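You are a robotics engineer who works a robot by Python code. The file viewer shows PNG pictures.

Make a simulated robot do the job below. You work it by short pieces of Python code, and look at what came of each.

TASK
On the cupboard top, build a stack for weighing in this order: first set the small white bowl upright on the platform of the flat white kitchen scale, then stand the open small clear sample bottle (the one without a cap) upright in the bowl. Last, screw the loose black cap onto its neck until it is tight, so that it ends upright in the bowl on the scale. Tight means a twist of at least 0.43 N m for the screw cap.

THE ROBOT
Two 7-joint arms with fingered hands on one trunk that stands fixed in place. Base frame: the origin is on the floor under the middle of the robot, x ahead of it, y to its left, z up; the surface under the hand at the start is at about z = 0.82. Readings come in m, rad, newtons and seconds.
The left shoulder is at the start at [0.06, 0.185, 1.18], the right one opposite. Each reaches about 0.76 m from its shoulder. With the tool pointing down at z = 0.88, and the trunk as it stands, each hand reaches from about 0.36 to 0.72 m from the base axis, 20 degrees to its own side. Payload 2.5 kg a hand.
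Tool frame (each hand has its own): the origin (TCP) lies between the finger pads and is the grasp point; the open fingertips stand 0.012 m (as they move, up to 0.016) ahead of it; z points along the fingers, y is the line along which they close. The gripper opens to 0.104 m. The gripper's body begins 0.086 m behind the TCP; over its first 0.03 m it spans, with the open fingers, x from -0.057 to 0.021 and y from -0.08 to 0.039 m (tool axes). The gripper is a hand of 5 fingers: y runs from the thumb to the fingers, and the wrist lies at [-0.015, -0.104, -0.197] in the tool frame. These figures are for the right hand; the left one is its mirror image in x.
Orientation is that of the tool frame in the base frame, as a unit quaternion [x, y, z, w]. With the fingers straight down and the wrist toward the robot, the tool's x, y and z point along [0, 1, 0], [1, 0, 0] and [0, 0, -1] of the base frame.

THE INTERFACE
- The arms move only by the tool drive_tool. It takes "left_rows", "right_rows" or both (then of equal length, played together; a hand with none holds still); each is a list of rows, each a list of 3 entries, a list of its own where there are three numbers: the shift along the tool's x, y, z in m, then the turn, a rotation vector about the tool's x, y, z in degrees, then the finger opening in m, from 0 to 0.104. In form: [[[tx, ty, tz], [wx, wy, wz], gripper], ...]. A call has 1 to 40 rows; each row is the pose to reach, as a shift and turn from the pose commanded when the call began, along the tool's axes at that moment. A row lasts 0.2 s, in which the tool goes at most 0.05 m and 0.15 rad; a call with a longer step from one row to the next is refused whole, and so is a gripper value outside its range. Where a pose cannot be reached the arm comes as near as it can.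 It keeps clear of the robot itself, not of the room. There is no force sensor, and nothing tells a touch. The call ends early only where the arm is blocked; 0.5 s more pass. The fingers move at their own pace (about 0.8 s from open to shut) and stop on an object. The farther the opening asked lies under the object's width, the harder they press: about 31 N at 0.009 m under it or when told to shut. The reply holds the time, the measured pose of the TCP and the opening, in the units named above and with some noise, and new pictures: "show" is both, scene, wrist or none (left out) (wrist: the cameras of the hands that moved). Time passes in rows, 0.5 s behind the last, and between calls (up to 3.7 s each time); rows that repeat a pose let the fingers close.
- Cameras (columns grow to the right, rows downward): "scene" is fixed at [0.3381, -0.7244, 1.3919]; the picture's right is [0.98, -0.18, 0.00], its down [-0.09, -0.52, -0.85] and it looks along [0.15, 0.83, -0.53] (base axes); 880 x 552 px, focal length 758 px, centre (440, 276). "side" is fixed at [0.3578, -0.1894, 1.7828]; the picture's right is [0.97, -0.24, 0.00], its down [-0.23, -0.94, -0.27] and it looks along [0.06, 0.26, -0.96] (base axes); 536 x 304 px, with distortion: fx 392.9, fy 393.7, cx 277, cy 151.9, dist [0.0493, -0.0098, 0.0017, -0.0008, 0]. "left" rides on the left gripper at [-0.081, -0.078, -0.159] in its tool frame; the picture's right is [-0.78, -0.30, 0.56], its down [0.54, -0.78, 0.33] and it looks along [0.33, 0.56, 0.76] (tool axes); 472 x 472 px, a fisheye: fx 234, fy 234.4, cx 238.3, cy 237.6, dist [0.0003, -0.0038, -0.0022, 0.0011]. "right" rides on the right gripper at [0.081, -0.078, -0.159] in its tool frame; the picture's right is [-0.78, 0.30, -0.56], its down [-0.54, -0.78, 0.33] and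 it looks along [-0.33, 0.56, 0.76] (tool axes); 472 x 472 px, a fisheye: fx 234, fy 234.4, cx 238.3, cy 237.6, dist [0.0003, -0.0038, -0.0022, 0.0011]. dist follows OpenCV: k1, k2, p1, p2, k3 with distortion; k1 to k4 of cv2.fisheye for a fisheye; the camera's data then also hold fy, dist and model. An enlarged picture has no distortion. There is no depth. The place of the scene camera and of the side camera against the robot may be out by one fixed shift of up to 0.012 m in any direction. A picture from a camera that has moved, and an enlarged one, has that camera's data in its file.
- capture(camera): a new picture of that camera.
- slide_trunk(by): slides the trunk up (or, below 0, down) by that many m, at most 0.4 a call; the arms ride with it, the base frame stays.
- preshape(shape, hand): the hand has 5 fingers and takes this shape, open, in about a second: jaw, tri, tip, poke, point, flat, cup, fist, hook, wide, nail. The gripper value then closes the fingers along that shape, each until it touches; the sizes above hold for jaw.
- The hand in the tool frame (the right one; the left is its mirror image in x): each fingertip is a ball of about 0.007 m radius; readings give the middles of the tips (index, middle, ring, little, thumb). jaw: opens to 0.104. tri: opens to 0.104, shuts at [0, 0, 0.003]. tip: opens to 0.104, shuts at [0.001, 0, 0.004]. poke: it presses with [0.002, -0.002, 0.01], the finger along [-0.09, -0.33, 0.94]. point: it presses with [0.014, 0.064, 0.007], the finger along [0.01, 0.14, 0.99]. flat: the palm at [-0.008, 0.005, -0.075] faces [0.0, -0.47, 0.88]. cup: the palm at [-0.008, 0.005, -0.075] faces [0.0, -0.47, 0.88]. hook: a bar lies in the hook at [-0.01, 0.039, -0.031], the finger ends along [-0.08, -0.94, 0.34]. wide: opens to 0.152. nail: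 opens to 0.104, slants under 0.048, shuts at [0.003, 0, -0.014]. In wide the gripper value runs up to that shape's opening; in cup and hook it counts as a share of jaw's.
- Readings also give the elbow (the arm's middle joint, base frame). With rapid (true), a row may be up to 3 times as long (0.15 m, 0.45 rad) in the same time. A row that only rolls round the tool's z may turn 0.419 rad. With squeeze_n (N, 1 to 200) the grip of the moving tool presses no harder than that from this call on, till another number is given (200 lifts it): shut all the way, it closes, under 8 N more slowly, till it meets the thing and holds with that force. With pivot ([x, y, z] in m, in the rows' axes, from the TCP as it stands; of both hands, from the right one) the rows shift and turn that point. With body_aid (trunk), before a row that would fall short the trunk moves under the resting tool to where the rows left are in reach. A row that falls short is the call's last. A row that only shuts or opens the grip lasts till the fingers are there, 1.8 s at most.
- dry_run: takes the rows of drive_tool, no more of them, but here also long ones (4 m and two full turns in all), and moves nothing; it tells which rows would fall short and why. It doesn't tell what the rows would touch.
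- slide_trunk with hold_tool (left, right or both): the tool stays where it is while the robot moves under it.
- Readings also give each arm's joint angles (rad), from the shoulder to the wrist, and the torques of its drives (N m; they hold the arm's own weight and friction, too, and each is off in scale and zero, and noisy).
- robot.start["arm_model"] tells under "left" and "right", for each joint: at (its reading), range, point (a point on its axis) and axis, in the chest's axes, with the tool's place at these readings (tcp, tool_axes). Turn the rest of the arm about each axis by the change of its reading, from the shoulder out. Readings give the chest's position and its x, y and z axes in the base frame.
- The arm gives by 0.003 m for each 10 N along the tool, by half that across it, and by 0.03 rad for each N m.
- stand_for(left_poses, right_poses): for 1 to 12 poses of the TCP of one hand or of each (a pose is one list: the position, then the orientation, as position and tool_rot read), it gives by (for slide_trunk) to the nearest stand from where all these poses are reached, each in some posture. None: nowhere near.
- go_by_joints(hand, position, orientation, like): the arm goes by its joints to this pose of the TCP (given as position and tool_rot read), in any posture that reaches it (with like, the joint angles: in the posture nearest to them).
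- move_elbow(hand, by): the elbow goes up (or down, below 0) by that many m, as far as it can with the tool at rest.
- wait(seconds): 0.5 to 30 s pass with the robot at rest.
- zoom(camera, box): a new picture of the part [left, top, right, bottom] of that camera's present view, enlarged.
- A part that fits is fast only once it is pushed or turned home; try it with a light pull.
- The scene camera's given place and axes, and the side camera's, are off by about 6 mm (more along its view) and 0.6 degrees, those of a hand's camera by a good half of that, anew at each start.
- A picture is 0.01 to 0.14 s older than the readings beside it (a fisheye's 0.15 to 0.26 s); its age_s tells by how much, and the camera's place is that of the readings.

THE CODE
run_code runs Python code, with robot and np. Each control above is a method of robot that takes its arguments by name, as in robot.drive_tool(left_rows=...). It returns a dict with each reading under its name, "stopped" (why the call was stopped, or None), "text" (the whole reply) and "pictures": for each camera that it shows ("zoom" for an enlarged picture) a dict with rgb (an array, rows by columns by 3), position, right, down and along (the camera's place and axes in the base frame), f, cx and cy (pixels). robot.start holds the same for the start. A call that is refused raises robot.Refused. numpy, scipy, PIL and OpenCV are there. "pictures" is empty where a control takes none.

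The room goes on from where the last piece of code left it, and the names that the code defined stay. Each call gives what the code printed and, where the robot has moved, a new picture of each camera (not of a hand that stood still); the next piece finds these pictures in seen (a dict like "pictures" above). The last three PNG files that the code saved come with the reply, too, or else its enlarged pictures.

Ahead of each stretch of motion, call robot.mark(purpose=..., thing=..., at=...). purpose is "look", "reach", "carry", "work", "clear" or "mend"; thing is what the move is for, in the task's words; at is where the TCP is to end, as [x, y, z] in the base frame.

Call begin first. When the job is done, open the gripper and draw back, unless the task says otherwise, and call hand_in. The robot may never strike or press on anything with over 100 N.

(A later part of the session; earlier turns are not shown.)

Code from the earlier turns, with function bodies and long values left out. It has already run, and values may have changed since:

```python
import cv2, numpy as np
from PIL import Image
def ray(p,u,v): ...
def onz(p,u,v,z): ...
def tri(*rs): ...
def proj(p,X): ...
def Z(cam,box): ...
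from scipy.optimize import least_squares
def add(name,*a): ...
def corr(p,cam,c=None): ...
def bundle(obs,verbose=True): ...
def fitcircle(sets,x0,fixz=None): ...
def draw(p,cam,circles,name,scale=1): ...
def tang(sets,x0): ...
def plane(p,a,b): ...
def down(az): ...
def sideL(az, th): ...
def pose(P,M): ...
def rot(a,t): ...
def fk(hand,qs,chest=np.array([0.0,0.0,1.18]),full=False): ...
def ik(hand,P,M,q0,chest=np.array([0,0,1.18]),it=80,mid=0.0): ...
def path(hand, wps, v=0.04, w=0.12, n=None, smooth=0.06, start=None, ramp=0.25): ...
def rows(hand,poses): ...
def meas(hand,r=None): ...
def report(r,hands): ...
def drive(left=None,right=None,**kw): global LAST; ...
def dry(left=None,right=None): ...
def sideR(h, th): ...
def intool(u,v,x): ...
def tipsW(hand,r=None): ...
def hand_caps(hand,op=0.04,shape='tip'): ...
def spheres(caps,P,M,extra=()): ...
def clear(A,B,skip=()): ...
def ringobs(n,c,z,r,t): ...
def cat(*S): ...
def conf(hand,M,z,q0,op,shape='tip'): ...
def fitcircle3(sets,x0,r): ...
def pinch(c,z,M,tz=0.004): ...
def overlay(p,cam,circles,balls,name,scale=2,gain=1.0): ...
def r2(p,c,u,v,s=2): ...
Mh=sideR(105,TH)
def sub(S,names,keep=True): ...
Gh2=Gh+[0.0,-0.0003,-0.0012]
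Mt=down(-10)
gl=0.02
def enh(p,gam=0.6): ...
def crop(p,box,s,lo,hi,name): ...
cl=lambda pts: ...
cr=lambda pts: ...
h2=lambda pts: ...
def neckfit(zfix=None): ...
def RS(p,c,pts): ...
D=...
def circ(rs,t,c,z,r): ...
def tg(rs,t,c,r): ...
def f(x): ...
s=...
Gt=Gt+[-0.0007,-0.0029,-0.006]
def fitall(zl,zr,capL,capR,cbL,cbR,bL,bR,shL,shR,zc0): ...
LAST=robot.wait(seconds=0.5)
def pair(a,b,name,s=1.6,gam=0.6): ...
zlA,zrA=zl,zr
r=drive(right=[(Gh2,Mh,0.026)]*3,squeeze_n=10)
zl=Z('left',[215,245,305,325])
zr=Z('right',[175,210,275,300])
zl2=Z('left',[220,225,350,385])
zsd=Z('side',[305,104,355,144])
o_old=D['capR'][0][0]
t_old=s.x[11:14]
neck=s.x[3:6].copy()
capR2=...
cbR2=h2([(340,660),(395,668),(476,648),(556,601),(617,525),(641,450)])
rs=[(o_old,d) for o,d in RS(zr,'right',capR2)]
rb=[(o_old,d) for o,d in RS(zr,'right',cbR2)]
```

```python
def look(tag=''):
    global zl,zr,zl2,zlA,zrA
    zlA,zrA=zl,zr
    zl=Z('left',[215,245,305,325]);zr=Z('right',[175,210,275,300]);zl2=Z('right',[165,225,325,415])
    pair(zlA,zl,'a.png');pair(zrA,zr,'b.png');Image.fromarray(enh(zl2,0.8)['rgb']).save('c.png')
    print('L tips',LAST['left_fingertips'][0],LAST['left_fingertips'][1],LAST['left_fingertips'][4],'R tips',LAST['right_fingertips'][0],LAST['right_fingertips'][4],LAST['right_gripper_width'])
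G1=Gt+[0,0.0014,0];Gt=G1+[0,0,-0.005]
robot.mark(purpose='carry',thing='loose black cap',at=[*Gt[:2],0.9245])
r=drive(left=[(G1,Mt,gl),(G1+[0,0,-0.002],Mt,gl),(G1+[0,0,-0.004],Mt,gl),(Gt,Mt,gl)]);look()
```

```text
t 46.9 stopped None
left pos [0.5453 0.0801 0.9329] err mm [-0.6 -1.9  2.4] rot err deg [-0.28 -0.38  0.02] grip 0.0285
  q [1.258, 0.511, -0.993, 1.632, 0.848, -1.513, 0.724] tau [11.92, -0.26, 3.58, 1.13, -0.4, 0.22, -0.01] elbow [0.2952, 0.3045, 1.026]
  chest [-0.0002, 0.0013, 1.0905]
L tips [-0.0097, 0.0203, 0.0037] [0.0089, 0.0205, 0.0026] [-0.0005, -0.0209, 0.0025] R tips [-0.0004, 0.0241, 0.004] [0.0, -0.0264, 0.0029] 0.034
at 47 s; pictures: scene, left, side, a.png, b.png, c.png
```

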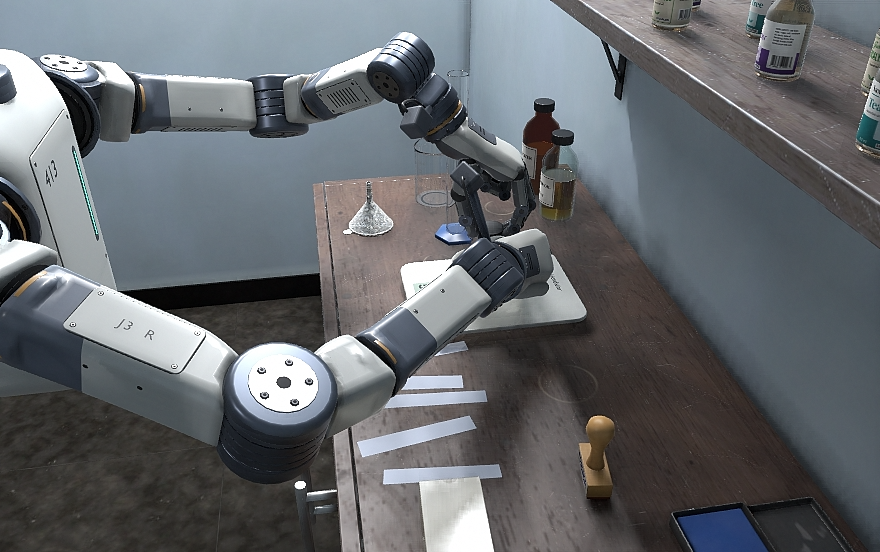

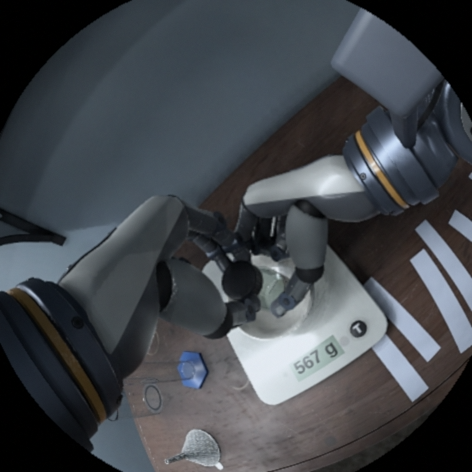

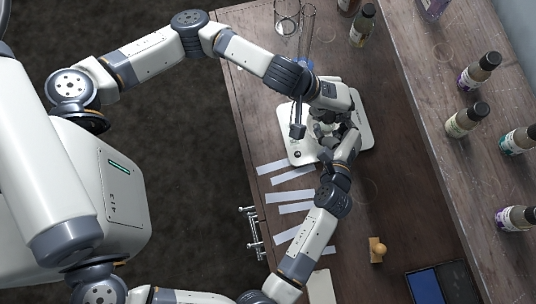

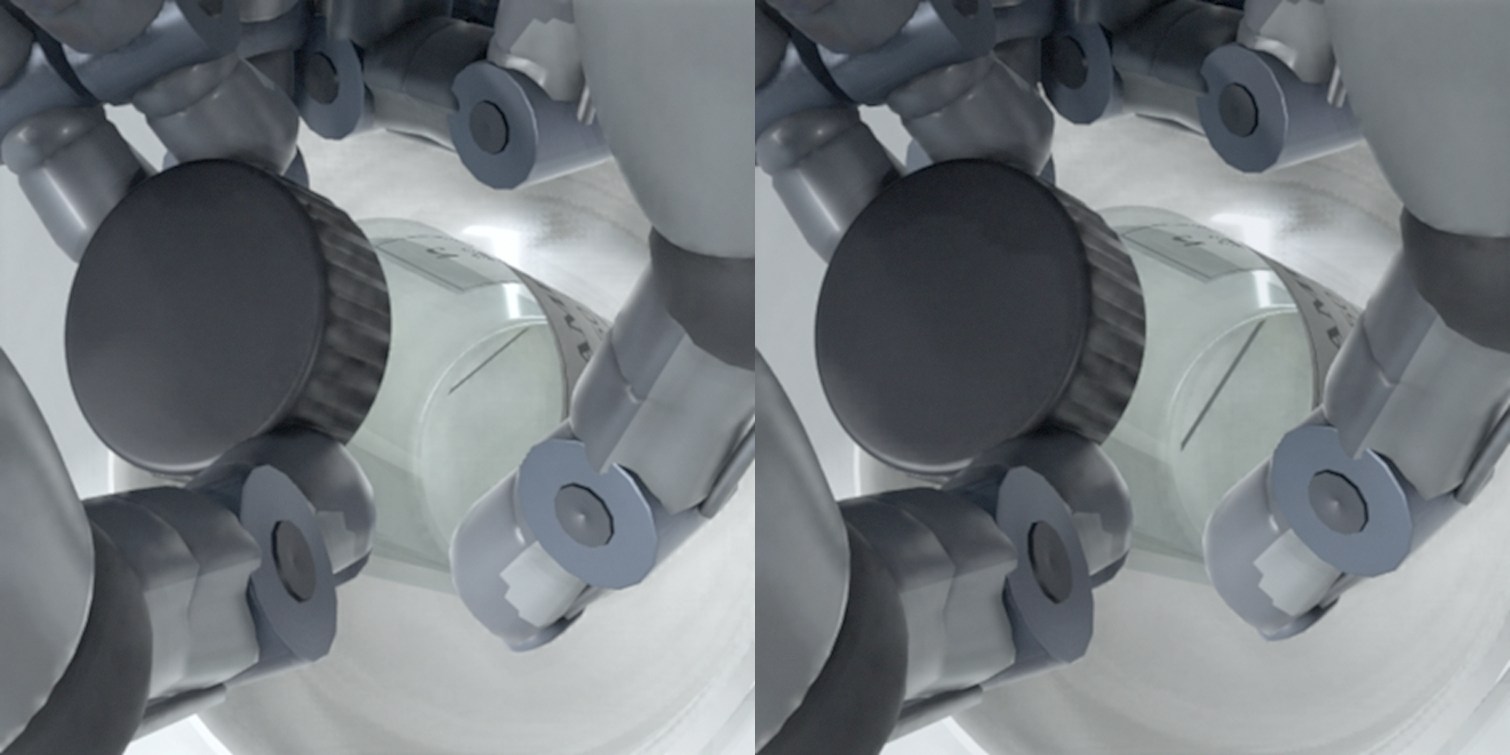

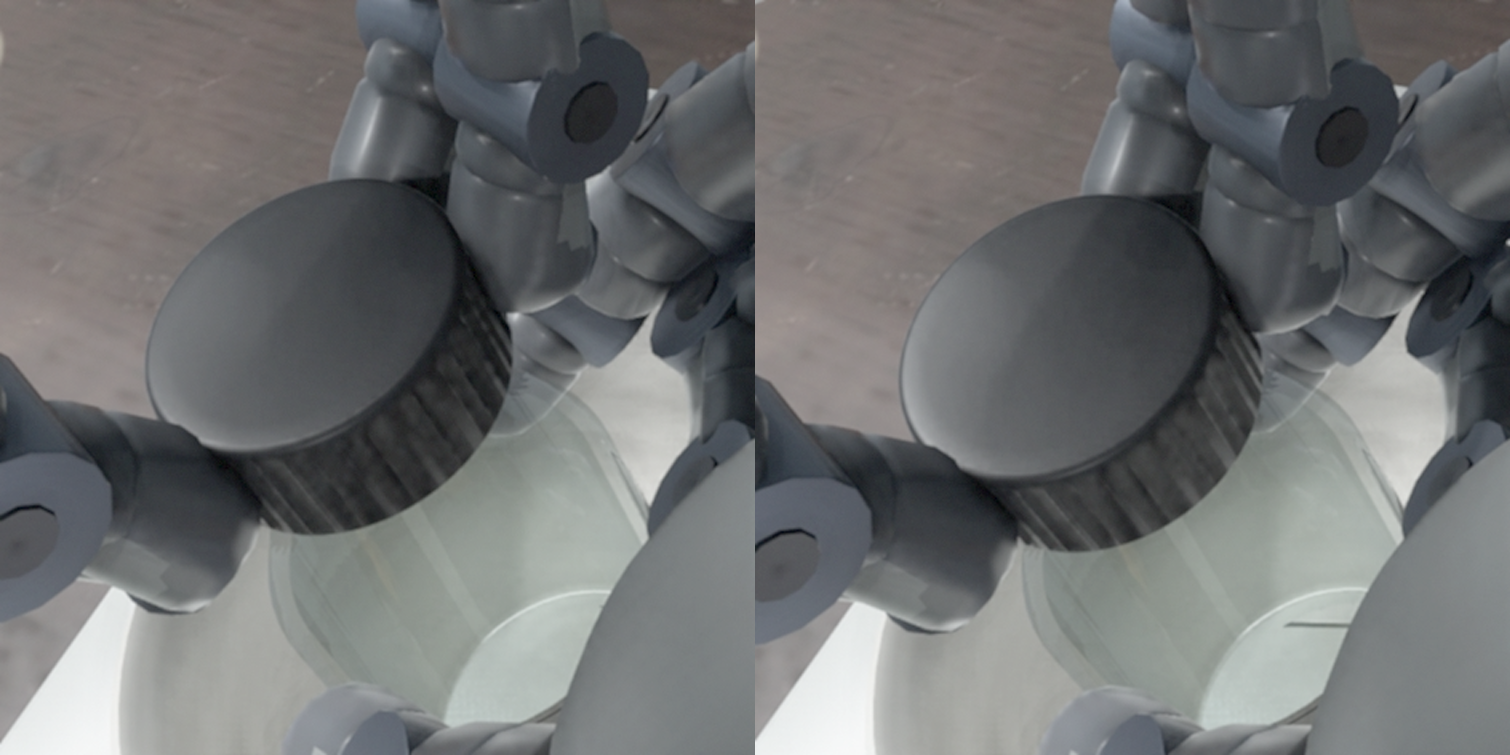

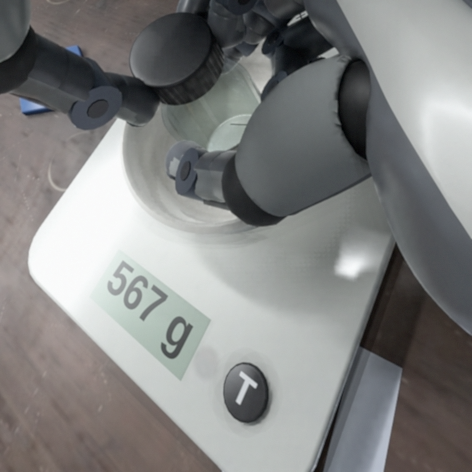

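```python
def edgefit(p,guess,inside_dark=True,n=60,span=9):
    # refine points on the cap's outline along normals of a guessed ellipse (picture px)
    g=cv2.GaussianBlur(p['rgb'].astype(np.float32).mean(2),(0,0),1.0)
    return g
Image.fromarray(cv2.resize(enh(zl,0.5)['rgb'],None,fx=2,fy=2,interpolation=cv2.INTER_CUBIC)).save('a.png')
Image.fromarray(cv2.resize(enh(zr,0.5)['rgb'],None,fx=2,fy=2,interpolation=cv2.INTER_CUBIC)).save('b.png')
zs=Z('scene',[465,200,535,250]);Image.fromarray(enh(zs,0.6)['rgb']).save('c.png')
```

```text
at 47 s; pictures: a.png, b.png, c.png
```

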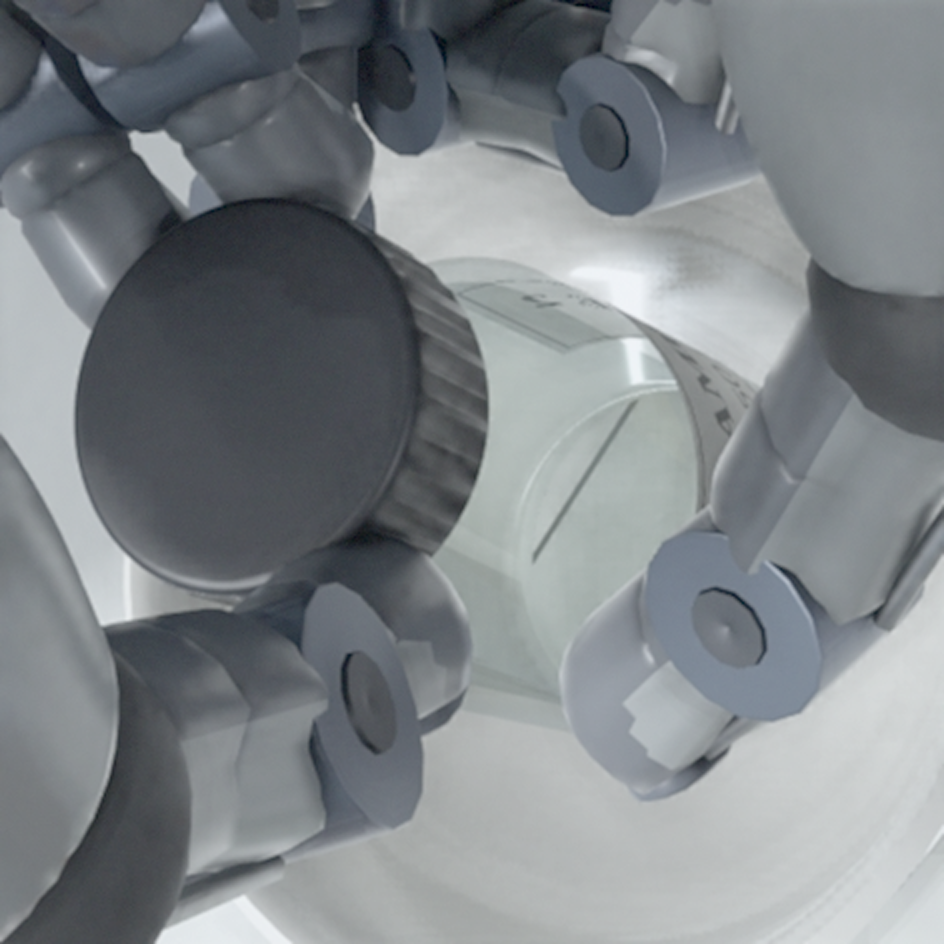

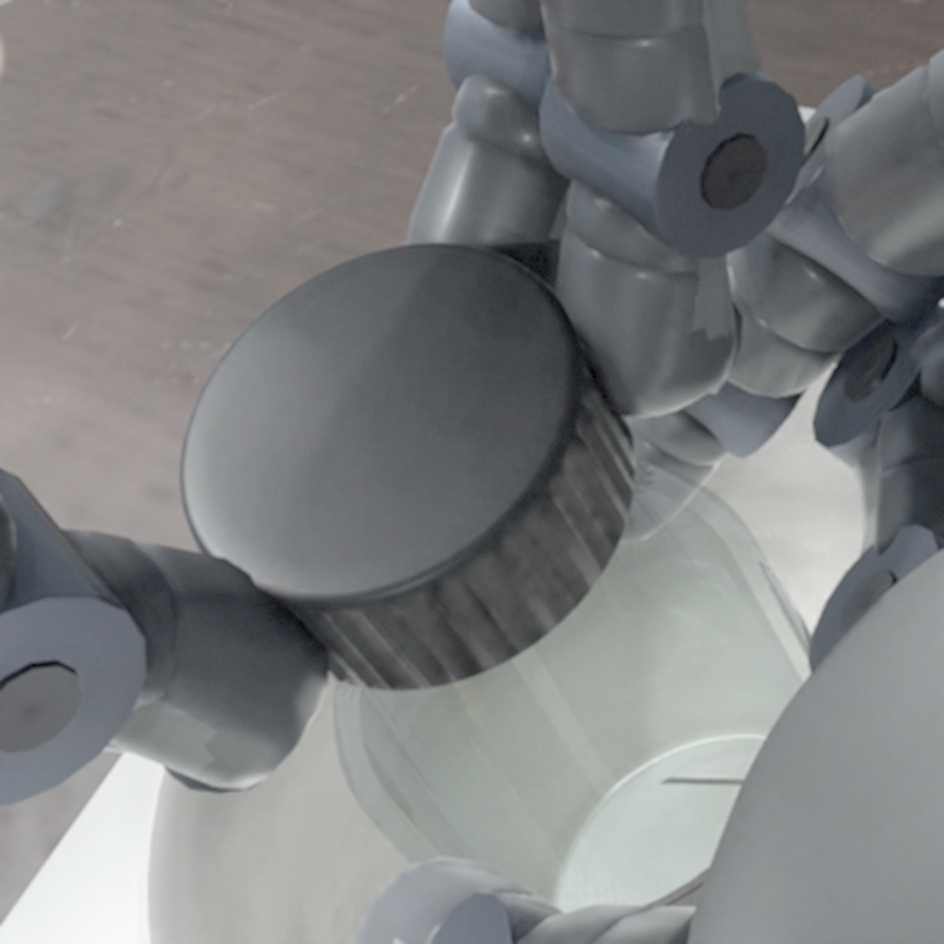

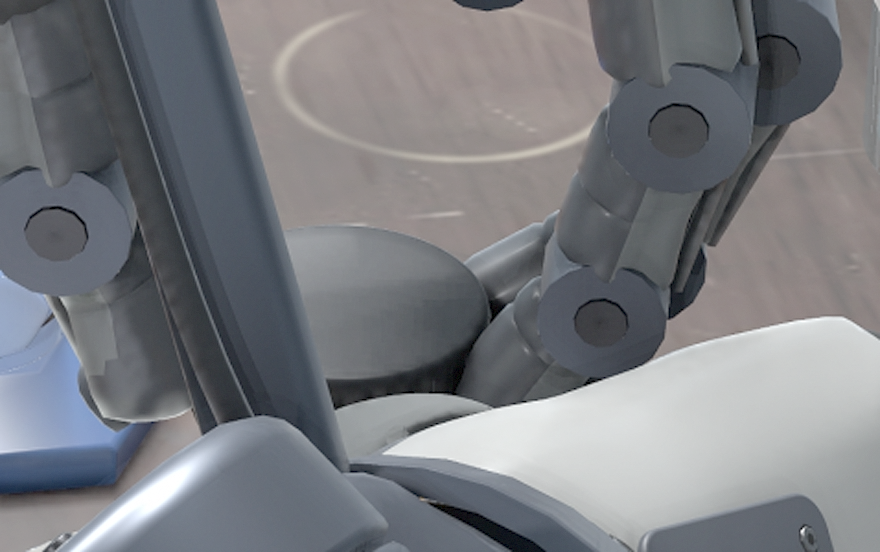

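```python
def capfit(sets,x0,zprior=None):
    # sets: (rays, t, kind) kind 'top' or 'bot'
    def f(x):
        n=np.array([x[3],x[4],1]);n/=np.linalg.norm(n);out=[]
        for rs,t,kind in sets:
            c,r=(x[:3],0.016) if kind=='top' else (x[:3]-n*0.0133,0.0166)
            for o,d in rs:
                o=o+t;q=o+d*((c-o)@n)/(d@n);out.append((np.linalg.norm(q-c)-r)/0.0003)
        if zprior:out.append((x[2]-zprior)/0.0005)
        return out
    s_=least_squares(f,[*x0,0,0],x_scale=[.001]*3+[.02]*2);x=s_.x;n=np.array([x[3],x[4],1]);n/=np.linalg.norm(n)
    print('top',x[:3].round(4),'normal deg',np.degrees(x[3:]).round(1),'bottom',(x[:3]-n*0.0133).round(4),'cost',round(s_.cost,1));return x
old=lambda pts:[(o_old,d) for o,d in RS(zr,'right',h2(pts))]
z0=np.zeros(3)
print('before');capfit([(rs,t_old,'top'),(rb,t_old,'bot')],[0.546,0.081,0.937],0.9372)
print('now');capfit([(old([(181,478),(213,368),(300,283),(380,249),(450,244),(535,275),(580,370),(525,495),(415,578),(310,599),(215,557)]),t_old,'top'),(old([(340,680),(400,689),(480,672),(560,622),(617,545),(635,470)]),t_old,'bot')],[0.546,0.081,0.935],0.9355)
print('left');capfit([(RS(zl,'left',h2([(77,420),(100,315),(170,228),(265,198),(355,224),(418,380),(390,478),(305,560),(215,592),(140,566),(90,492)])),z0,'top'),(RS(zl,'left',h2([(455,292),(483,360),(488,420),(462,510)])),z0,'bot')],[0.546,0.081,0.935],0.9355)
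print('left before');capfit([(RS(zlA,'left',h2([(82,420),(107,310),(170,232),(260,198),(345,222),(406,380),(378,480),(302,560),(215,590),(140,565),(94,490)])),z0,'top'),(RS(zlA,'left',h2([(458,295),(484,360),(487,430),(460,515)])),z0,'bot')],[0.546,0.081,0.935],0.9372)
print(neck)
```

```text
before
top [0.5462 0.0799 0.938 ] normal deg [0.6 0.9] bottom [0.5461 0.0797 0.9247] cost 5.7
now
top [0.5451 0.0799 0.936 ] normal deg [-1.3 -5. ] bottom [0.5454 0.0811 0.9228] cost 2.4
left
top [0.5444 0.0811 0.9358] normal deg [-2.7 -4.3] bottom [0.545  0.0821 0.9226] cost 6.2
left before
top [0.5452 0.0803 0.9373] normal deg [-0.1 -0.9] bottom [0.5452 0.0805 0.924 ] cost 3.6
[0.54643515 0.08167676 0.9231259 ]
at 47 s; pictures: none, as the robot has not moved
```

```python
G1=Gt+[0.0012,0.0009,0.0018];Gt=G1+[0,0,-0.0035]
robot.mark(purpose='carry',thing='loose black cap',at=[*Gt[:2],0.9245])
r=drive(left=[(G1,Mt,gl),(G1,Mt,gl),(G1+[0,0,-0.0018],Mt,gl),(Gt,Mt,gl)]);look()
```

```text
t 48.2 stopped None
left pos [0.5459 0.0816 0.9282] err mm [-1.2 -1.3 -0.6] rot err deg [-0.26 -0.22  0.18] grip 0.0277
  q [1.253, 0.511, -0.995, 1.627, 0.846, -1.506, 0.721] tau [13.89, -0.18, 4.43, 1.81, -0.66, 0.57, 0.09] elbow [0.2945, 0.3011, 1.0248]
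  chest [-0.0, 0.0014, 1.0905]
L tips [-0.0097, 0.0203, 0.0037] [0.0089, 0.0205, 0.0026] [0.0001, -0.0197, 0.0011] R tips [-0.0004, 0.0241, 0.004] [0.0, -0.0264, 0.0029] 0.0334
at 48 s; pictures: scene, left, side, a.png, b.png, c.png
```

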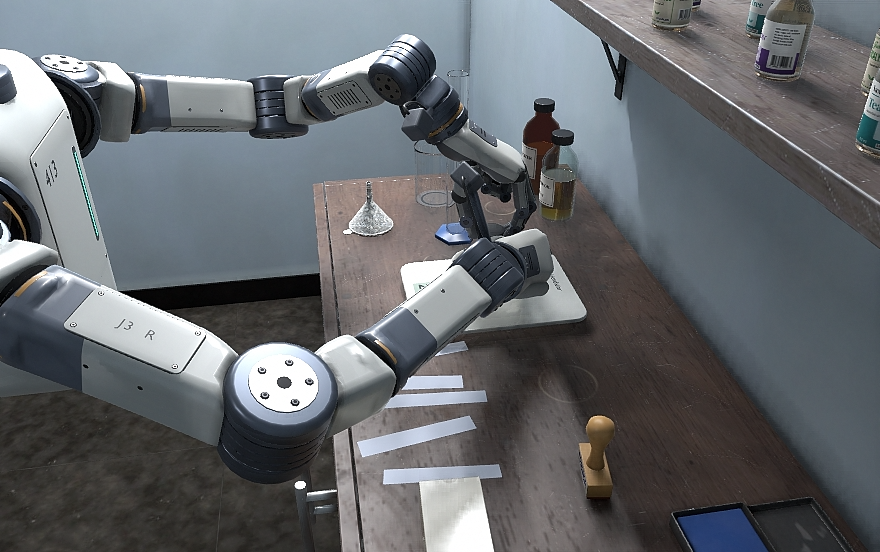

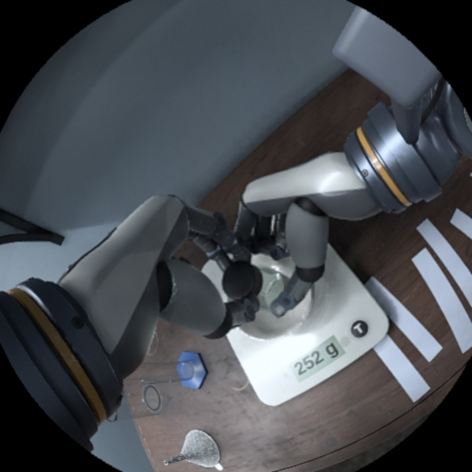

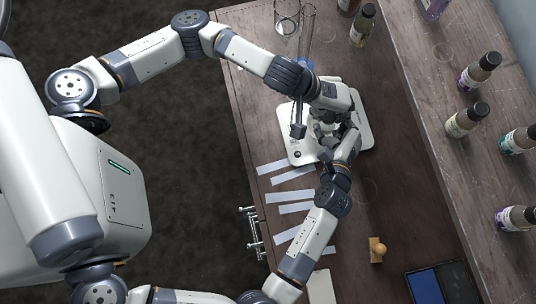

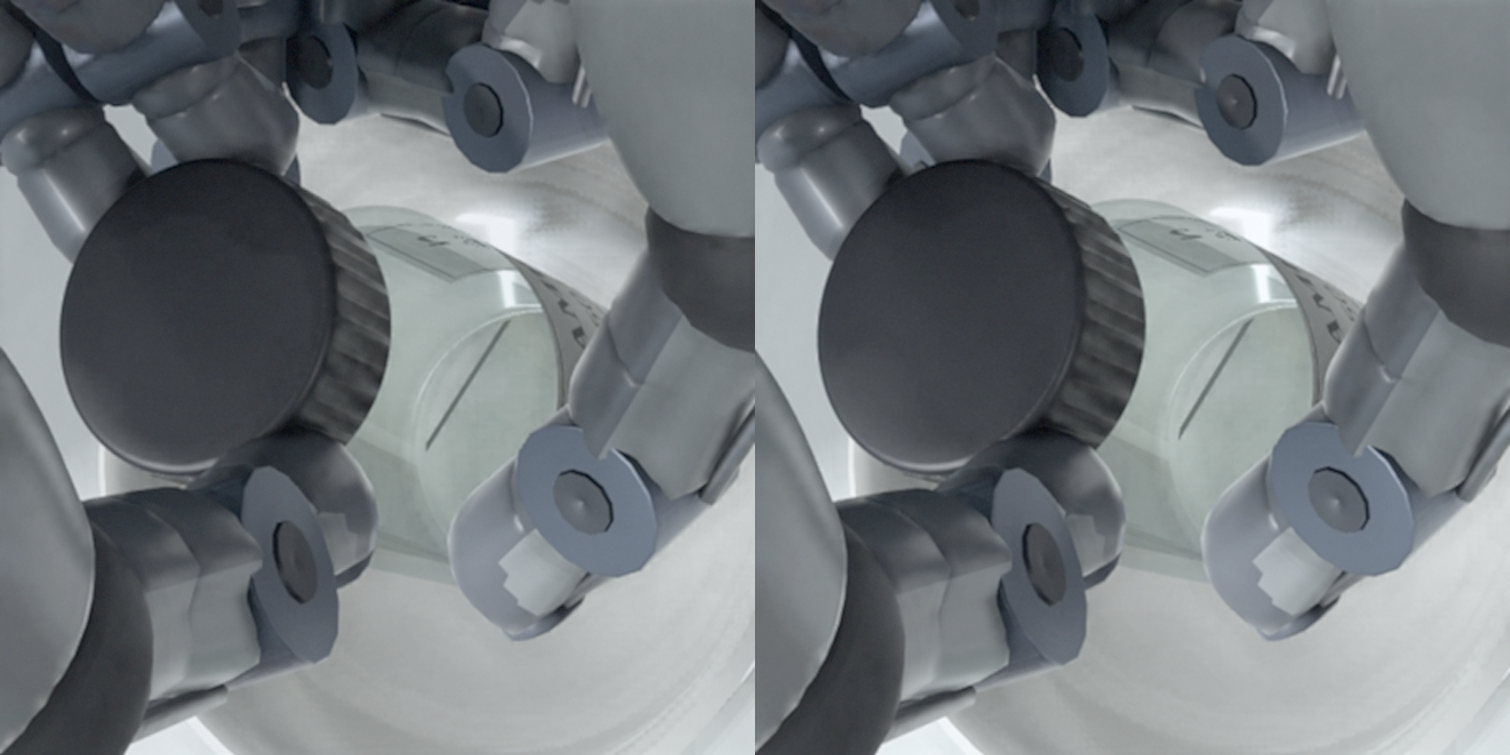

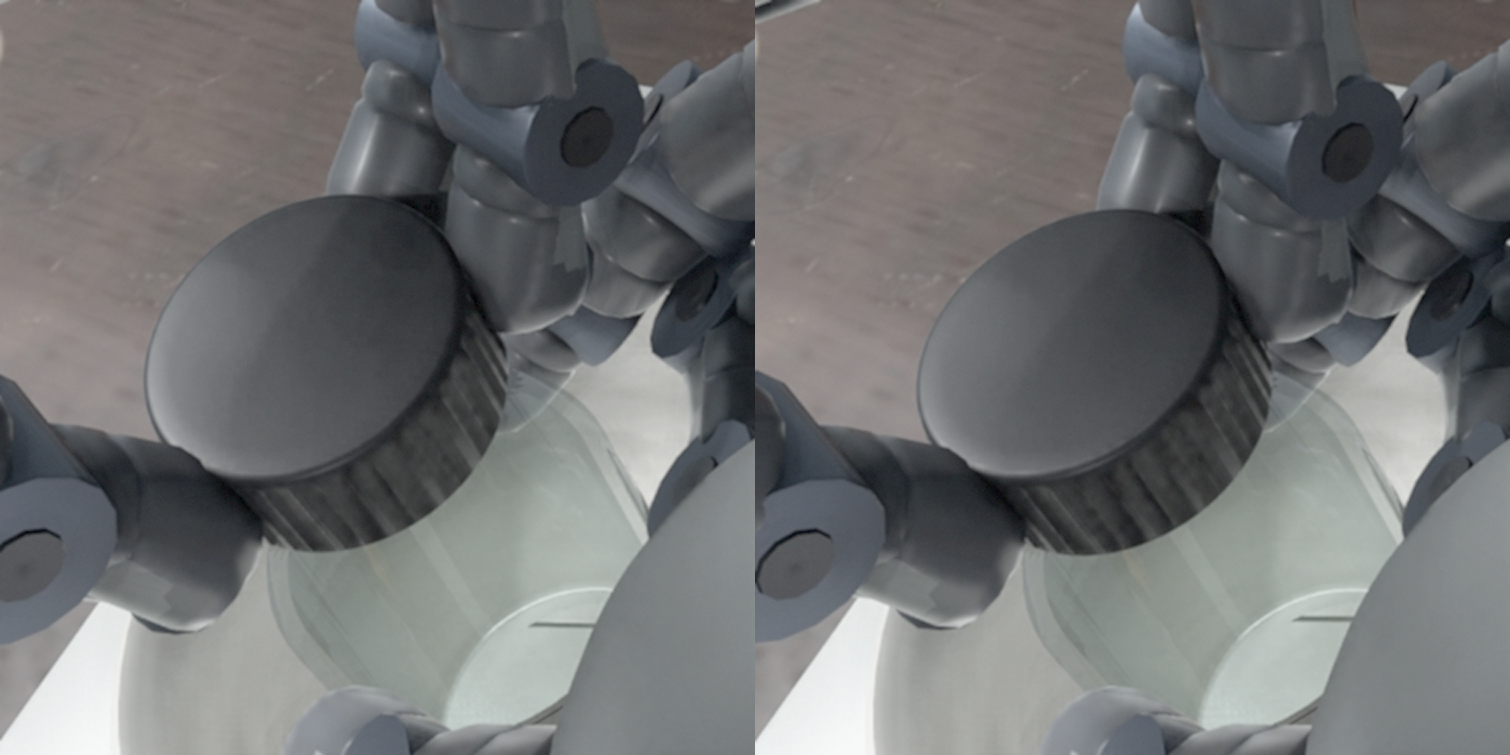

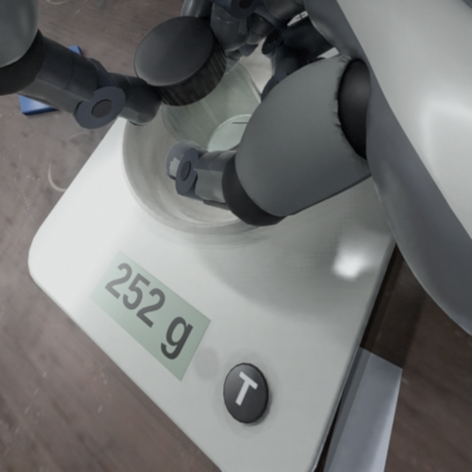

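```python
G1=Gt.copy();Gt=G1+[0,0,-0.0035]
robot.mark(purpose='carry',thing='loose black cap',at=Gt.tolist())
r=drive(left=[(G1+[0,0,-0.0018],Mt,gl),(Gt,Mt,gl)]);look()
```

```text
t 48.8 stopped None
left pos [0.5469 0.0825 0.9272] err mm [-0.2 -0.4  1.9] rot err deg [-0.26 -0.22  0.02] grip 0.0276
  q [1.248, 0.511, -0.997, 1.623, 0.843, -1.499, 0.719] tau [13.94, -0.54, 4.49, 0.91, -0.99, 0.6, -0.06] elbow [0.2934, 0.3043, 1.025]
  chest [-0.0, 0.0014, 1.0905]
L tips [-0.0097, 0.0203, 0.0037] [0.0089, 0.0205, 0.0026] [0.0001, -0.0197, 0.0011] R tips [-0.0004, 0.0241, 0.004] [0.0001, -0.026, 0.0032] 0.0336
at 49 s; pictures: scene, side, a.png, b.png, c.png
```

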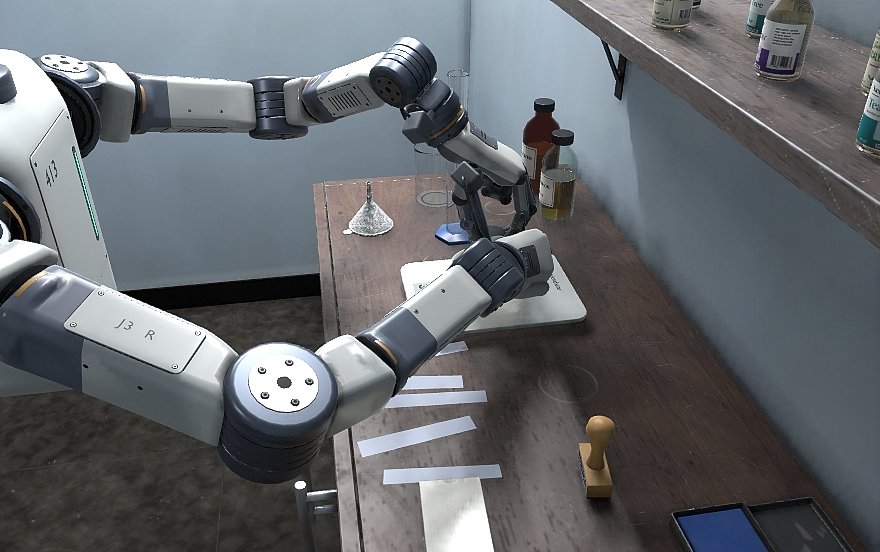

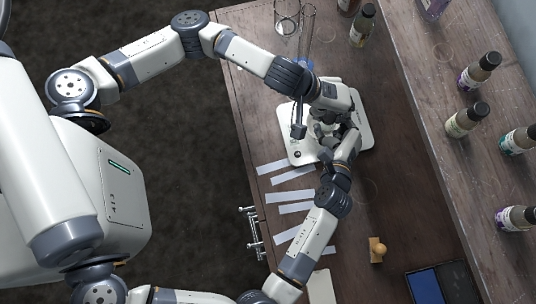

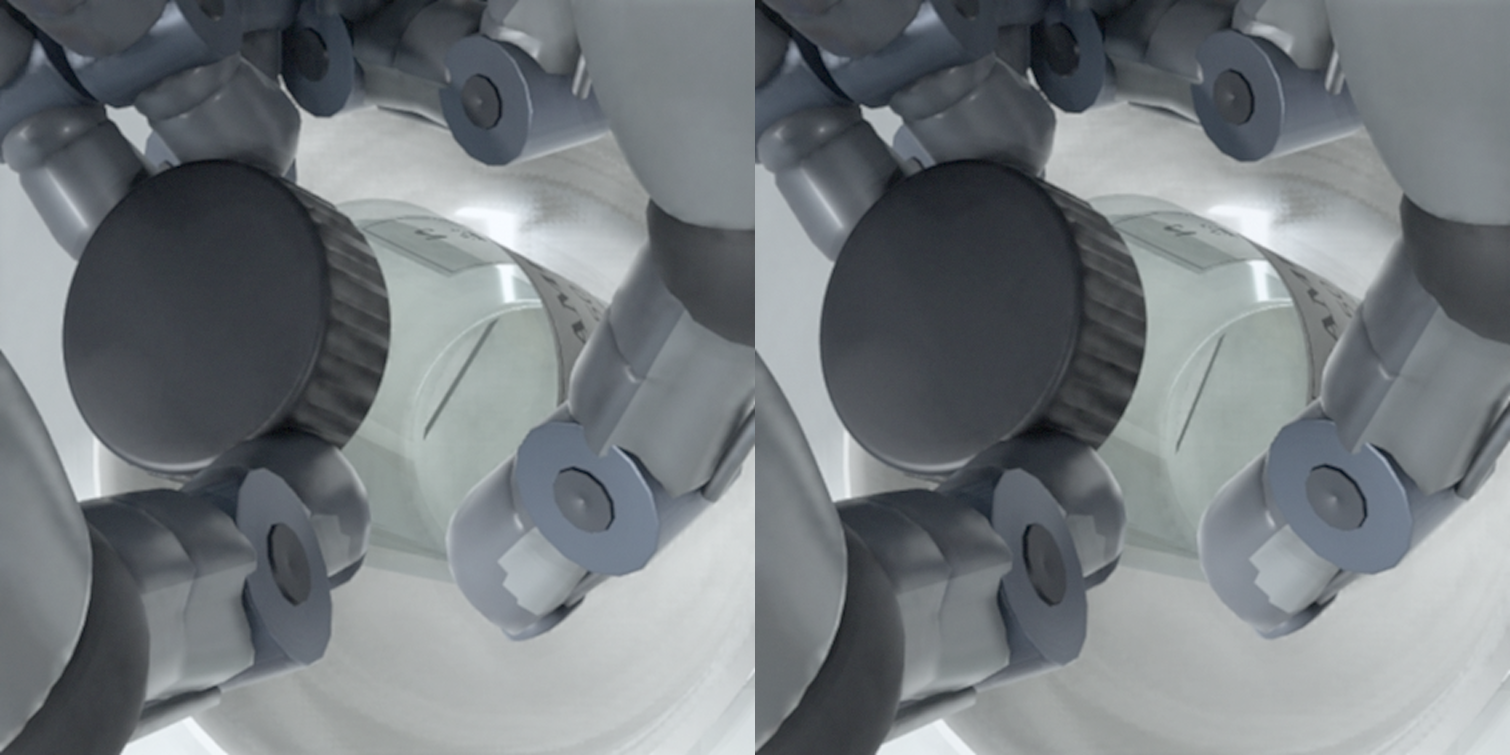

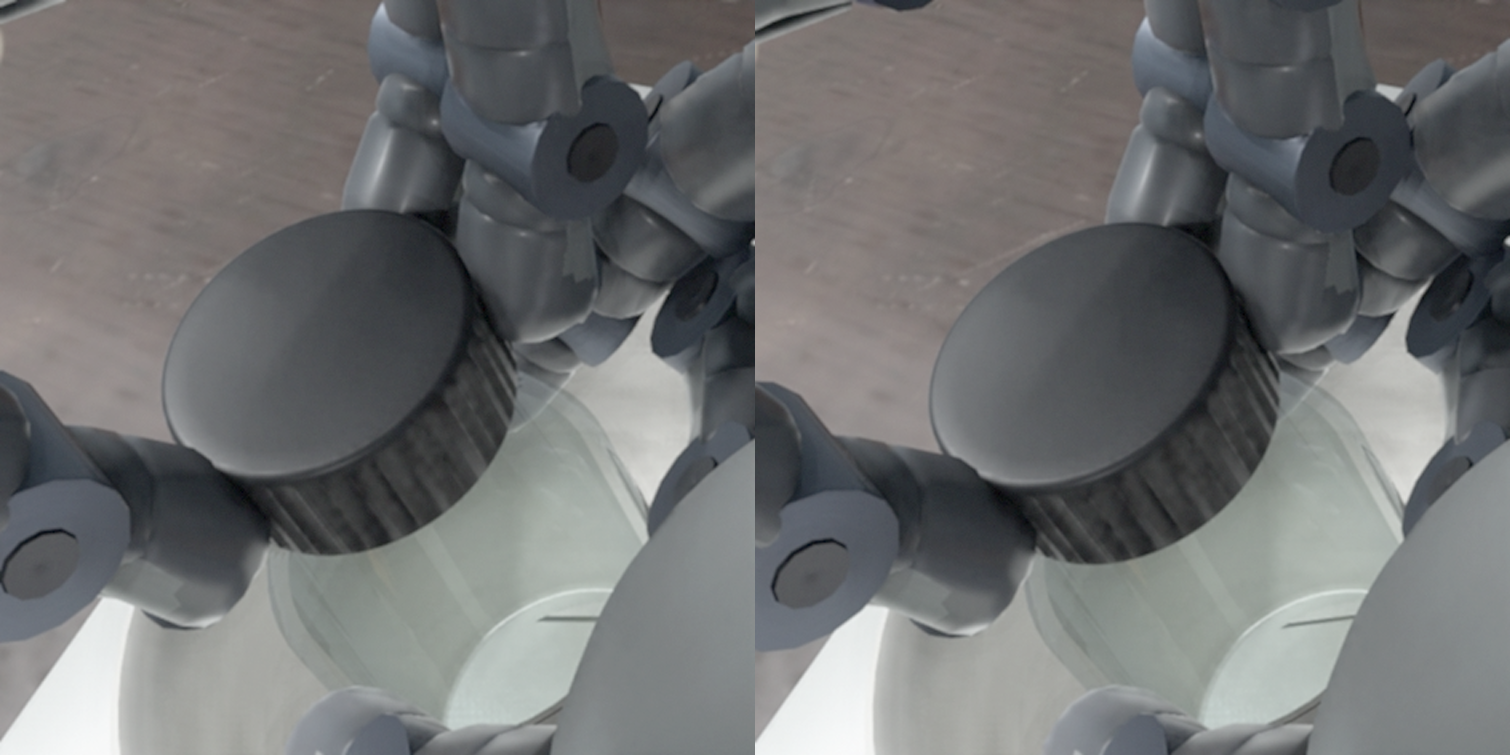

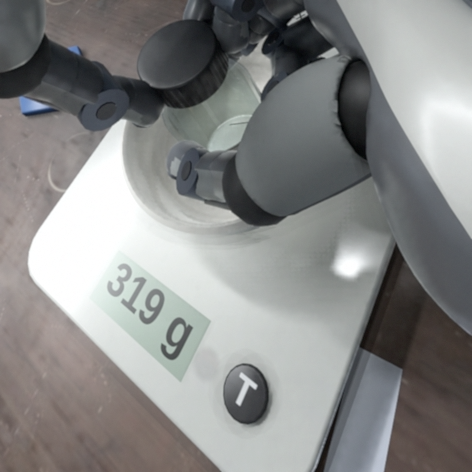

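```python
def stroke(a0,a1,P0,P1,g,n=None):
    n=n or max(3,int(np.ceil(abs(a1-a0)/11)))
    u=(1-np.cos(np.pi*np.arange(1,n+1)/n))/2*0.6+0.4*np.arange(1,n+1)/n
    return [(P0+(P1-P0)*x,down(a0+(a1-a0)*x),g) for x in u]
G1=Gt+[0,0,-0.0005];Gt=G1+[0,0,-0.001]
robot.mark(purpose='work',thing='loose black cap',at=Gt.tolist())
r=drive(left=[(G1,Mt,gl)]+stroke(-10,-80,G1,Gt,gl));look()
```

```text
t 50.7 stopped None
left pos [0.5469 0.0817 0.9242] err mm [-0.2 -1.2  0.4] rot err deg [-0.22 -0.13 -0.24] grip 0.028
  q [1.326, 0.396, -0.873, 1.0, 1.552, -1.527, -0.894] tau [14.32, -0.18, 3.23, 2.13, 0.12, 0.14, 0.02] elbow [0.3148, 0.2755, 1.0425]
  chest [-0.0001, 0.0013, 1.0905]
L tips [-0.0097, 0.0203, 0.0037] [0.0089, 0.0205, 0.0026] [-0.0016, -0.0204, 0.0022] R tips [-0.0004, 0.0241, 0.004] [0.0001, -0.026, 0.0032] 0.0336
at 51 s; pictures: scene, left, side, a.png, b.png, c.png
```

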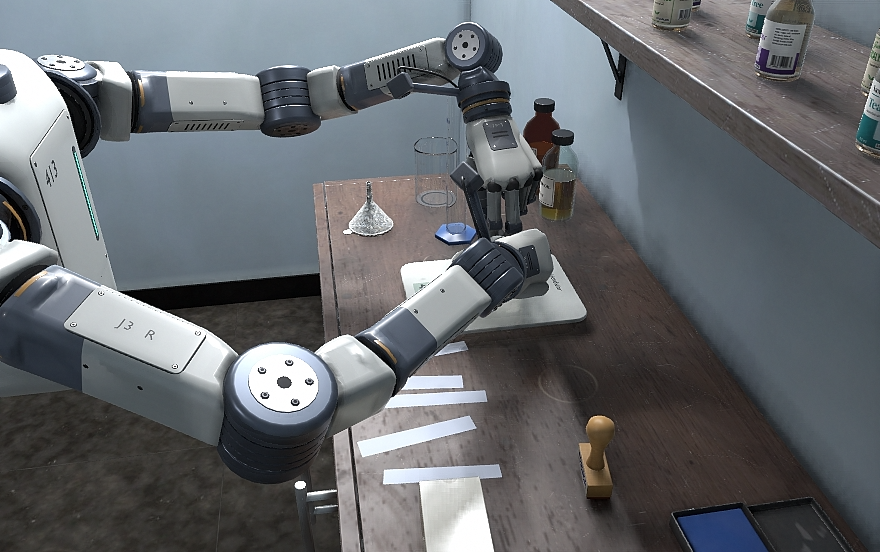

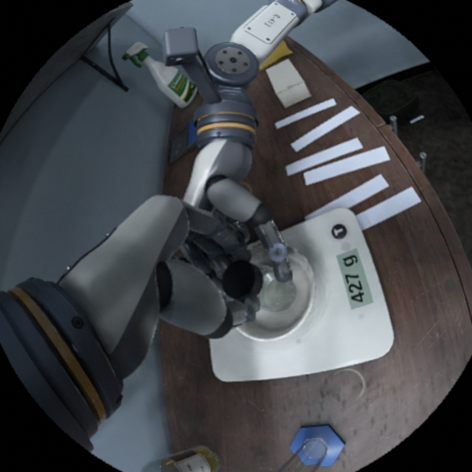

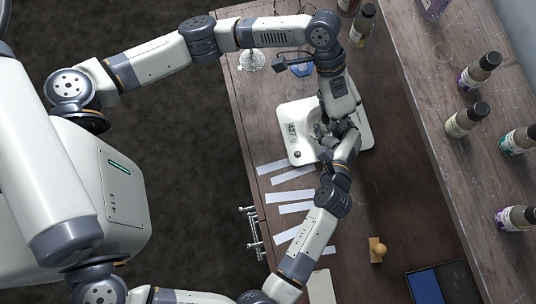

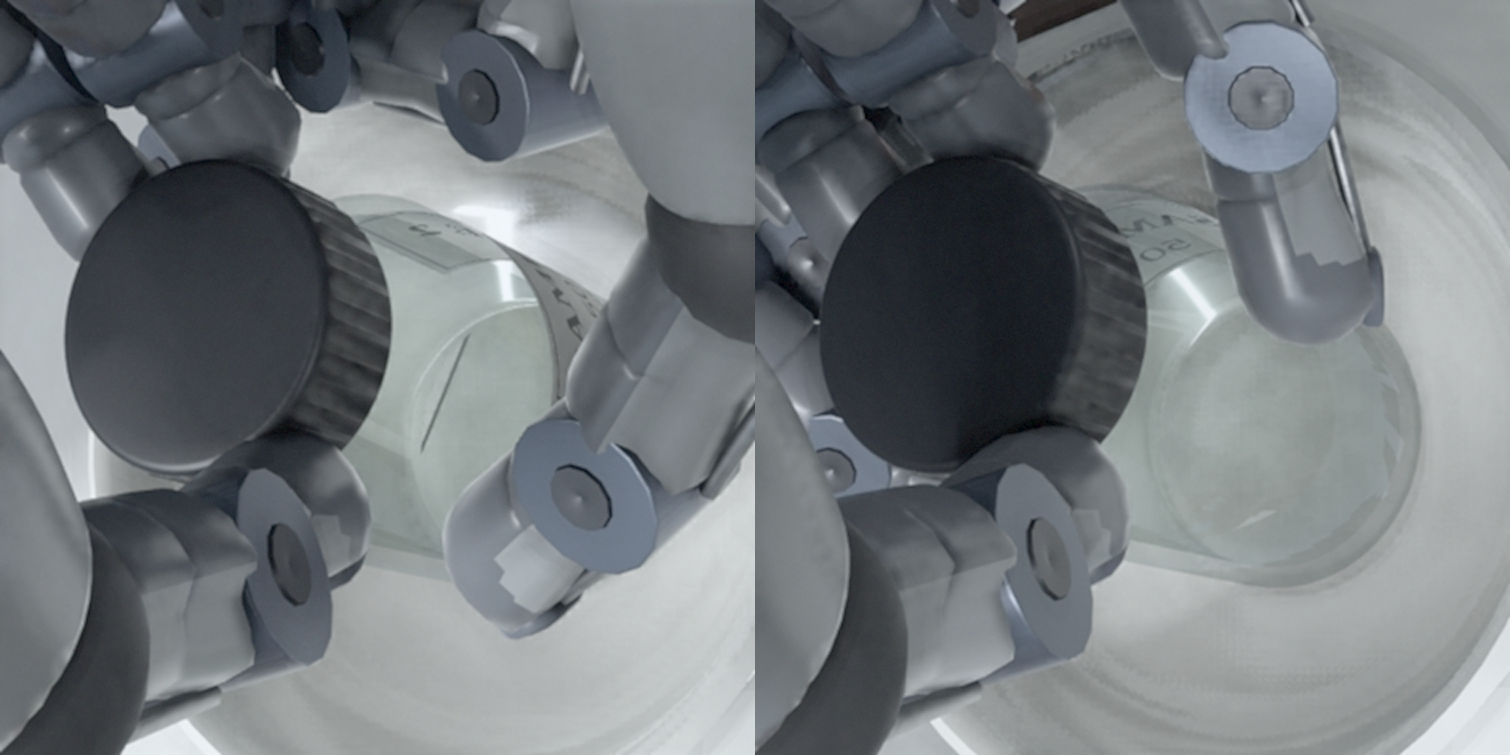

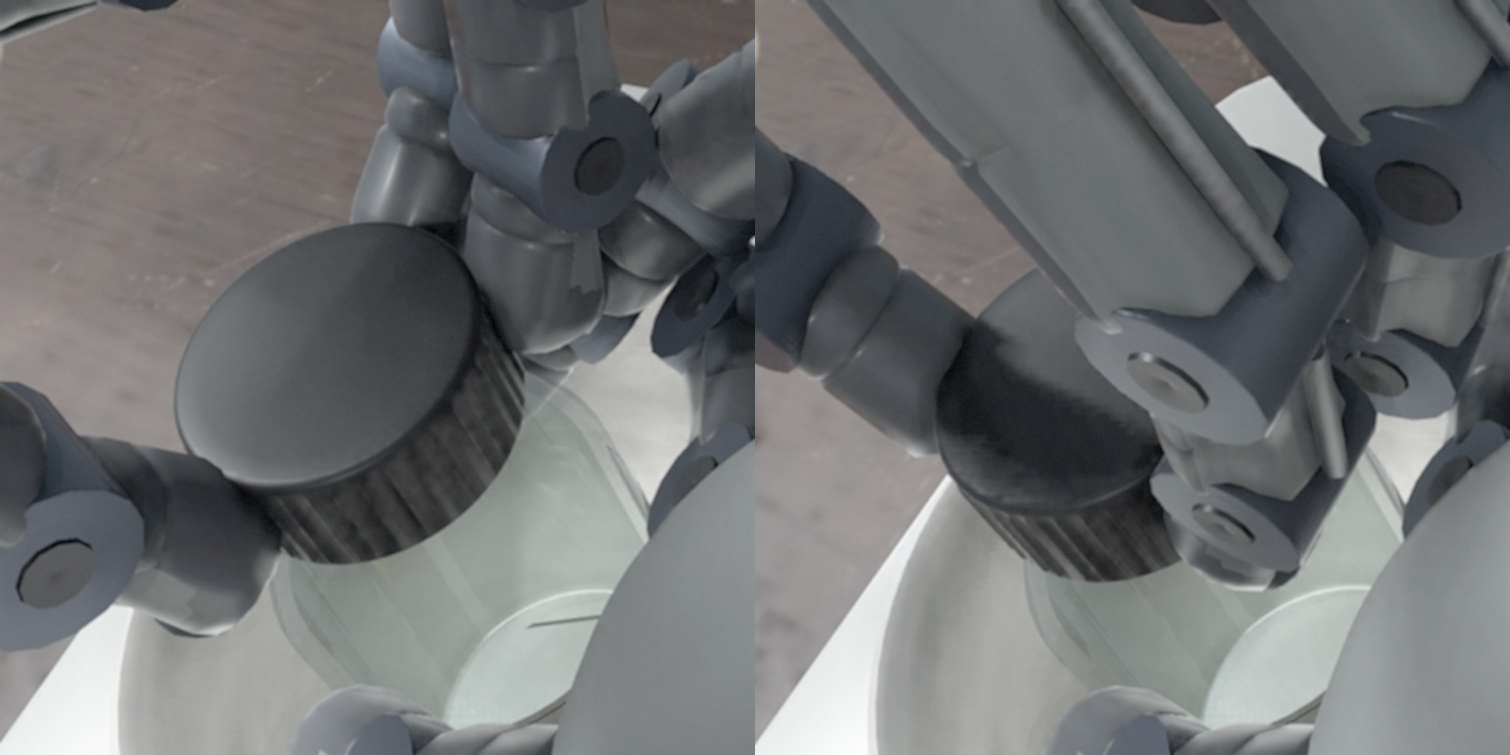

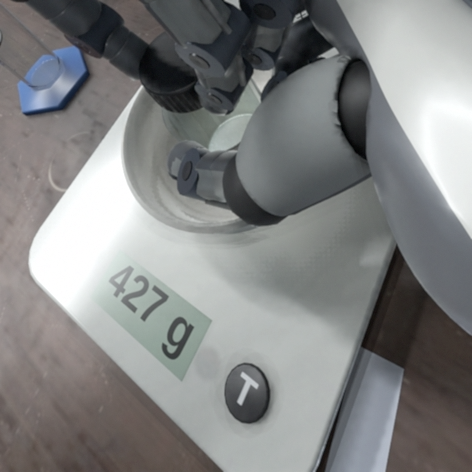

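```python
def regrip(a_from,a_to,Pfrom,Pto,go=0.040,gc=0.02,lift=0.003):
    out=[(Pfrom,down(a_from),go)]
    n=max(3,int(np.ceil(abs(a_to-a_from)/14)))
    for k in range(1,n+1):
        x=k/n;x=0.5*x+0.5*(1-np.cos(np.pi*x))/2
        out.append((Pfrom+(Pto-Pfrom)*x+[0,0,lift*np.sin(np.pi*k/n)**0.7 if k<n else 0],down(a_from+(a_to-a_from)*x),go))
    out+=[(Pto,down(a_to),go),(Pto,down(a_to),gc)]
    return out
G0=Gt.copy();G1=np.array([0.5470,0.0826,0.9238]);Gt=G1+[0,0,-0.0012]
robot.mark(purpose='work',thing='loose black cap',at=Gt.tolist())
r=drive(left=regrip(-80,-8,G0,G1));look()
```

```text
t 54.4 stopped None
left pos [0.5464 0.0814 0.9245] err mm [-0.6 -1.2  0.7] rot err deg [ 0.15 -0.17 -0.19] grip 0.0258
  q [1.269, 0.515, -1.025, 1.627, 0.84, -1.506, 0.763] tau [14.39, -0.31, 4.41, 1.44, -0.87, 0.66, 0.0] elbow [0.2969, 0.3029, 1.0266]
  chest [0.0008, -0.0001, 1.0889]
L tips [-0.009, 0.0218, 0.0043] [0.0087, 0.0204, 0.0037] [-0.0005, -0.02, 0.003] R tips [-0.0004, 0.0241, 0.004] [0.0011, -0.0263, 0.0034] 0.0339
at 54 s; pictures: scene, left, side, a.png, b.png, c.png
```

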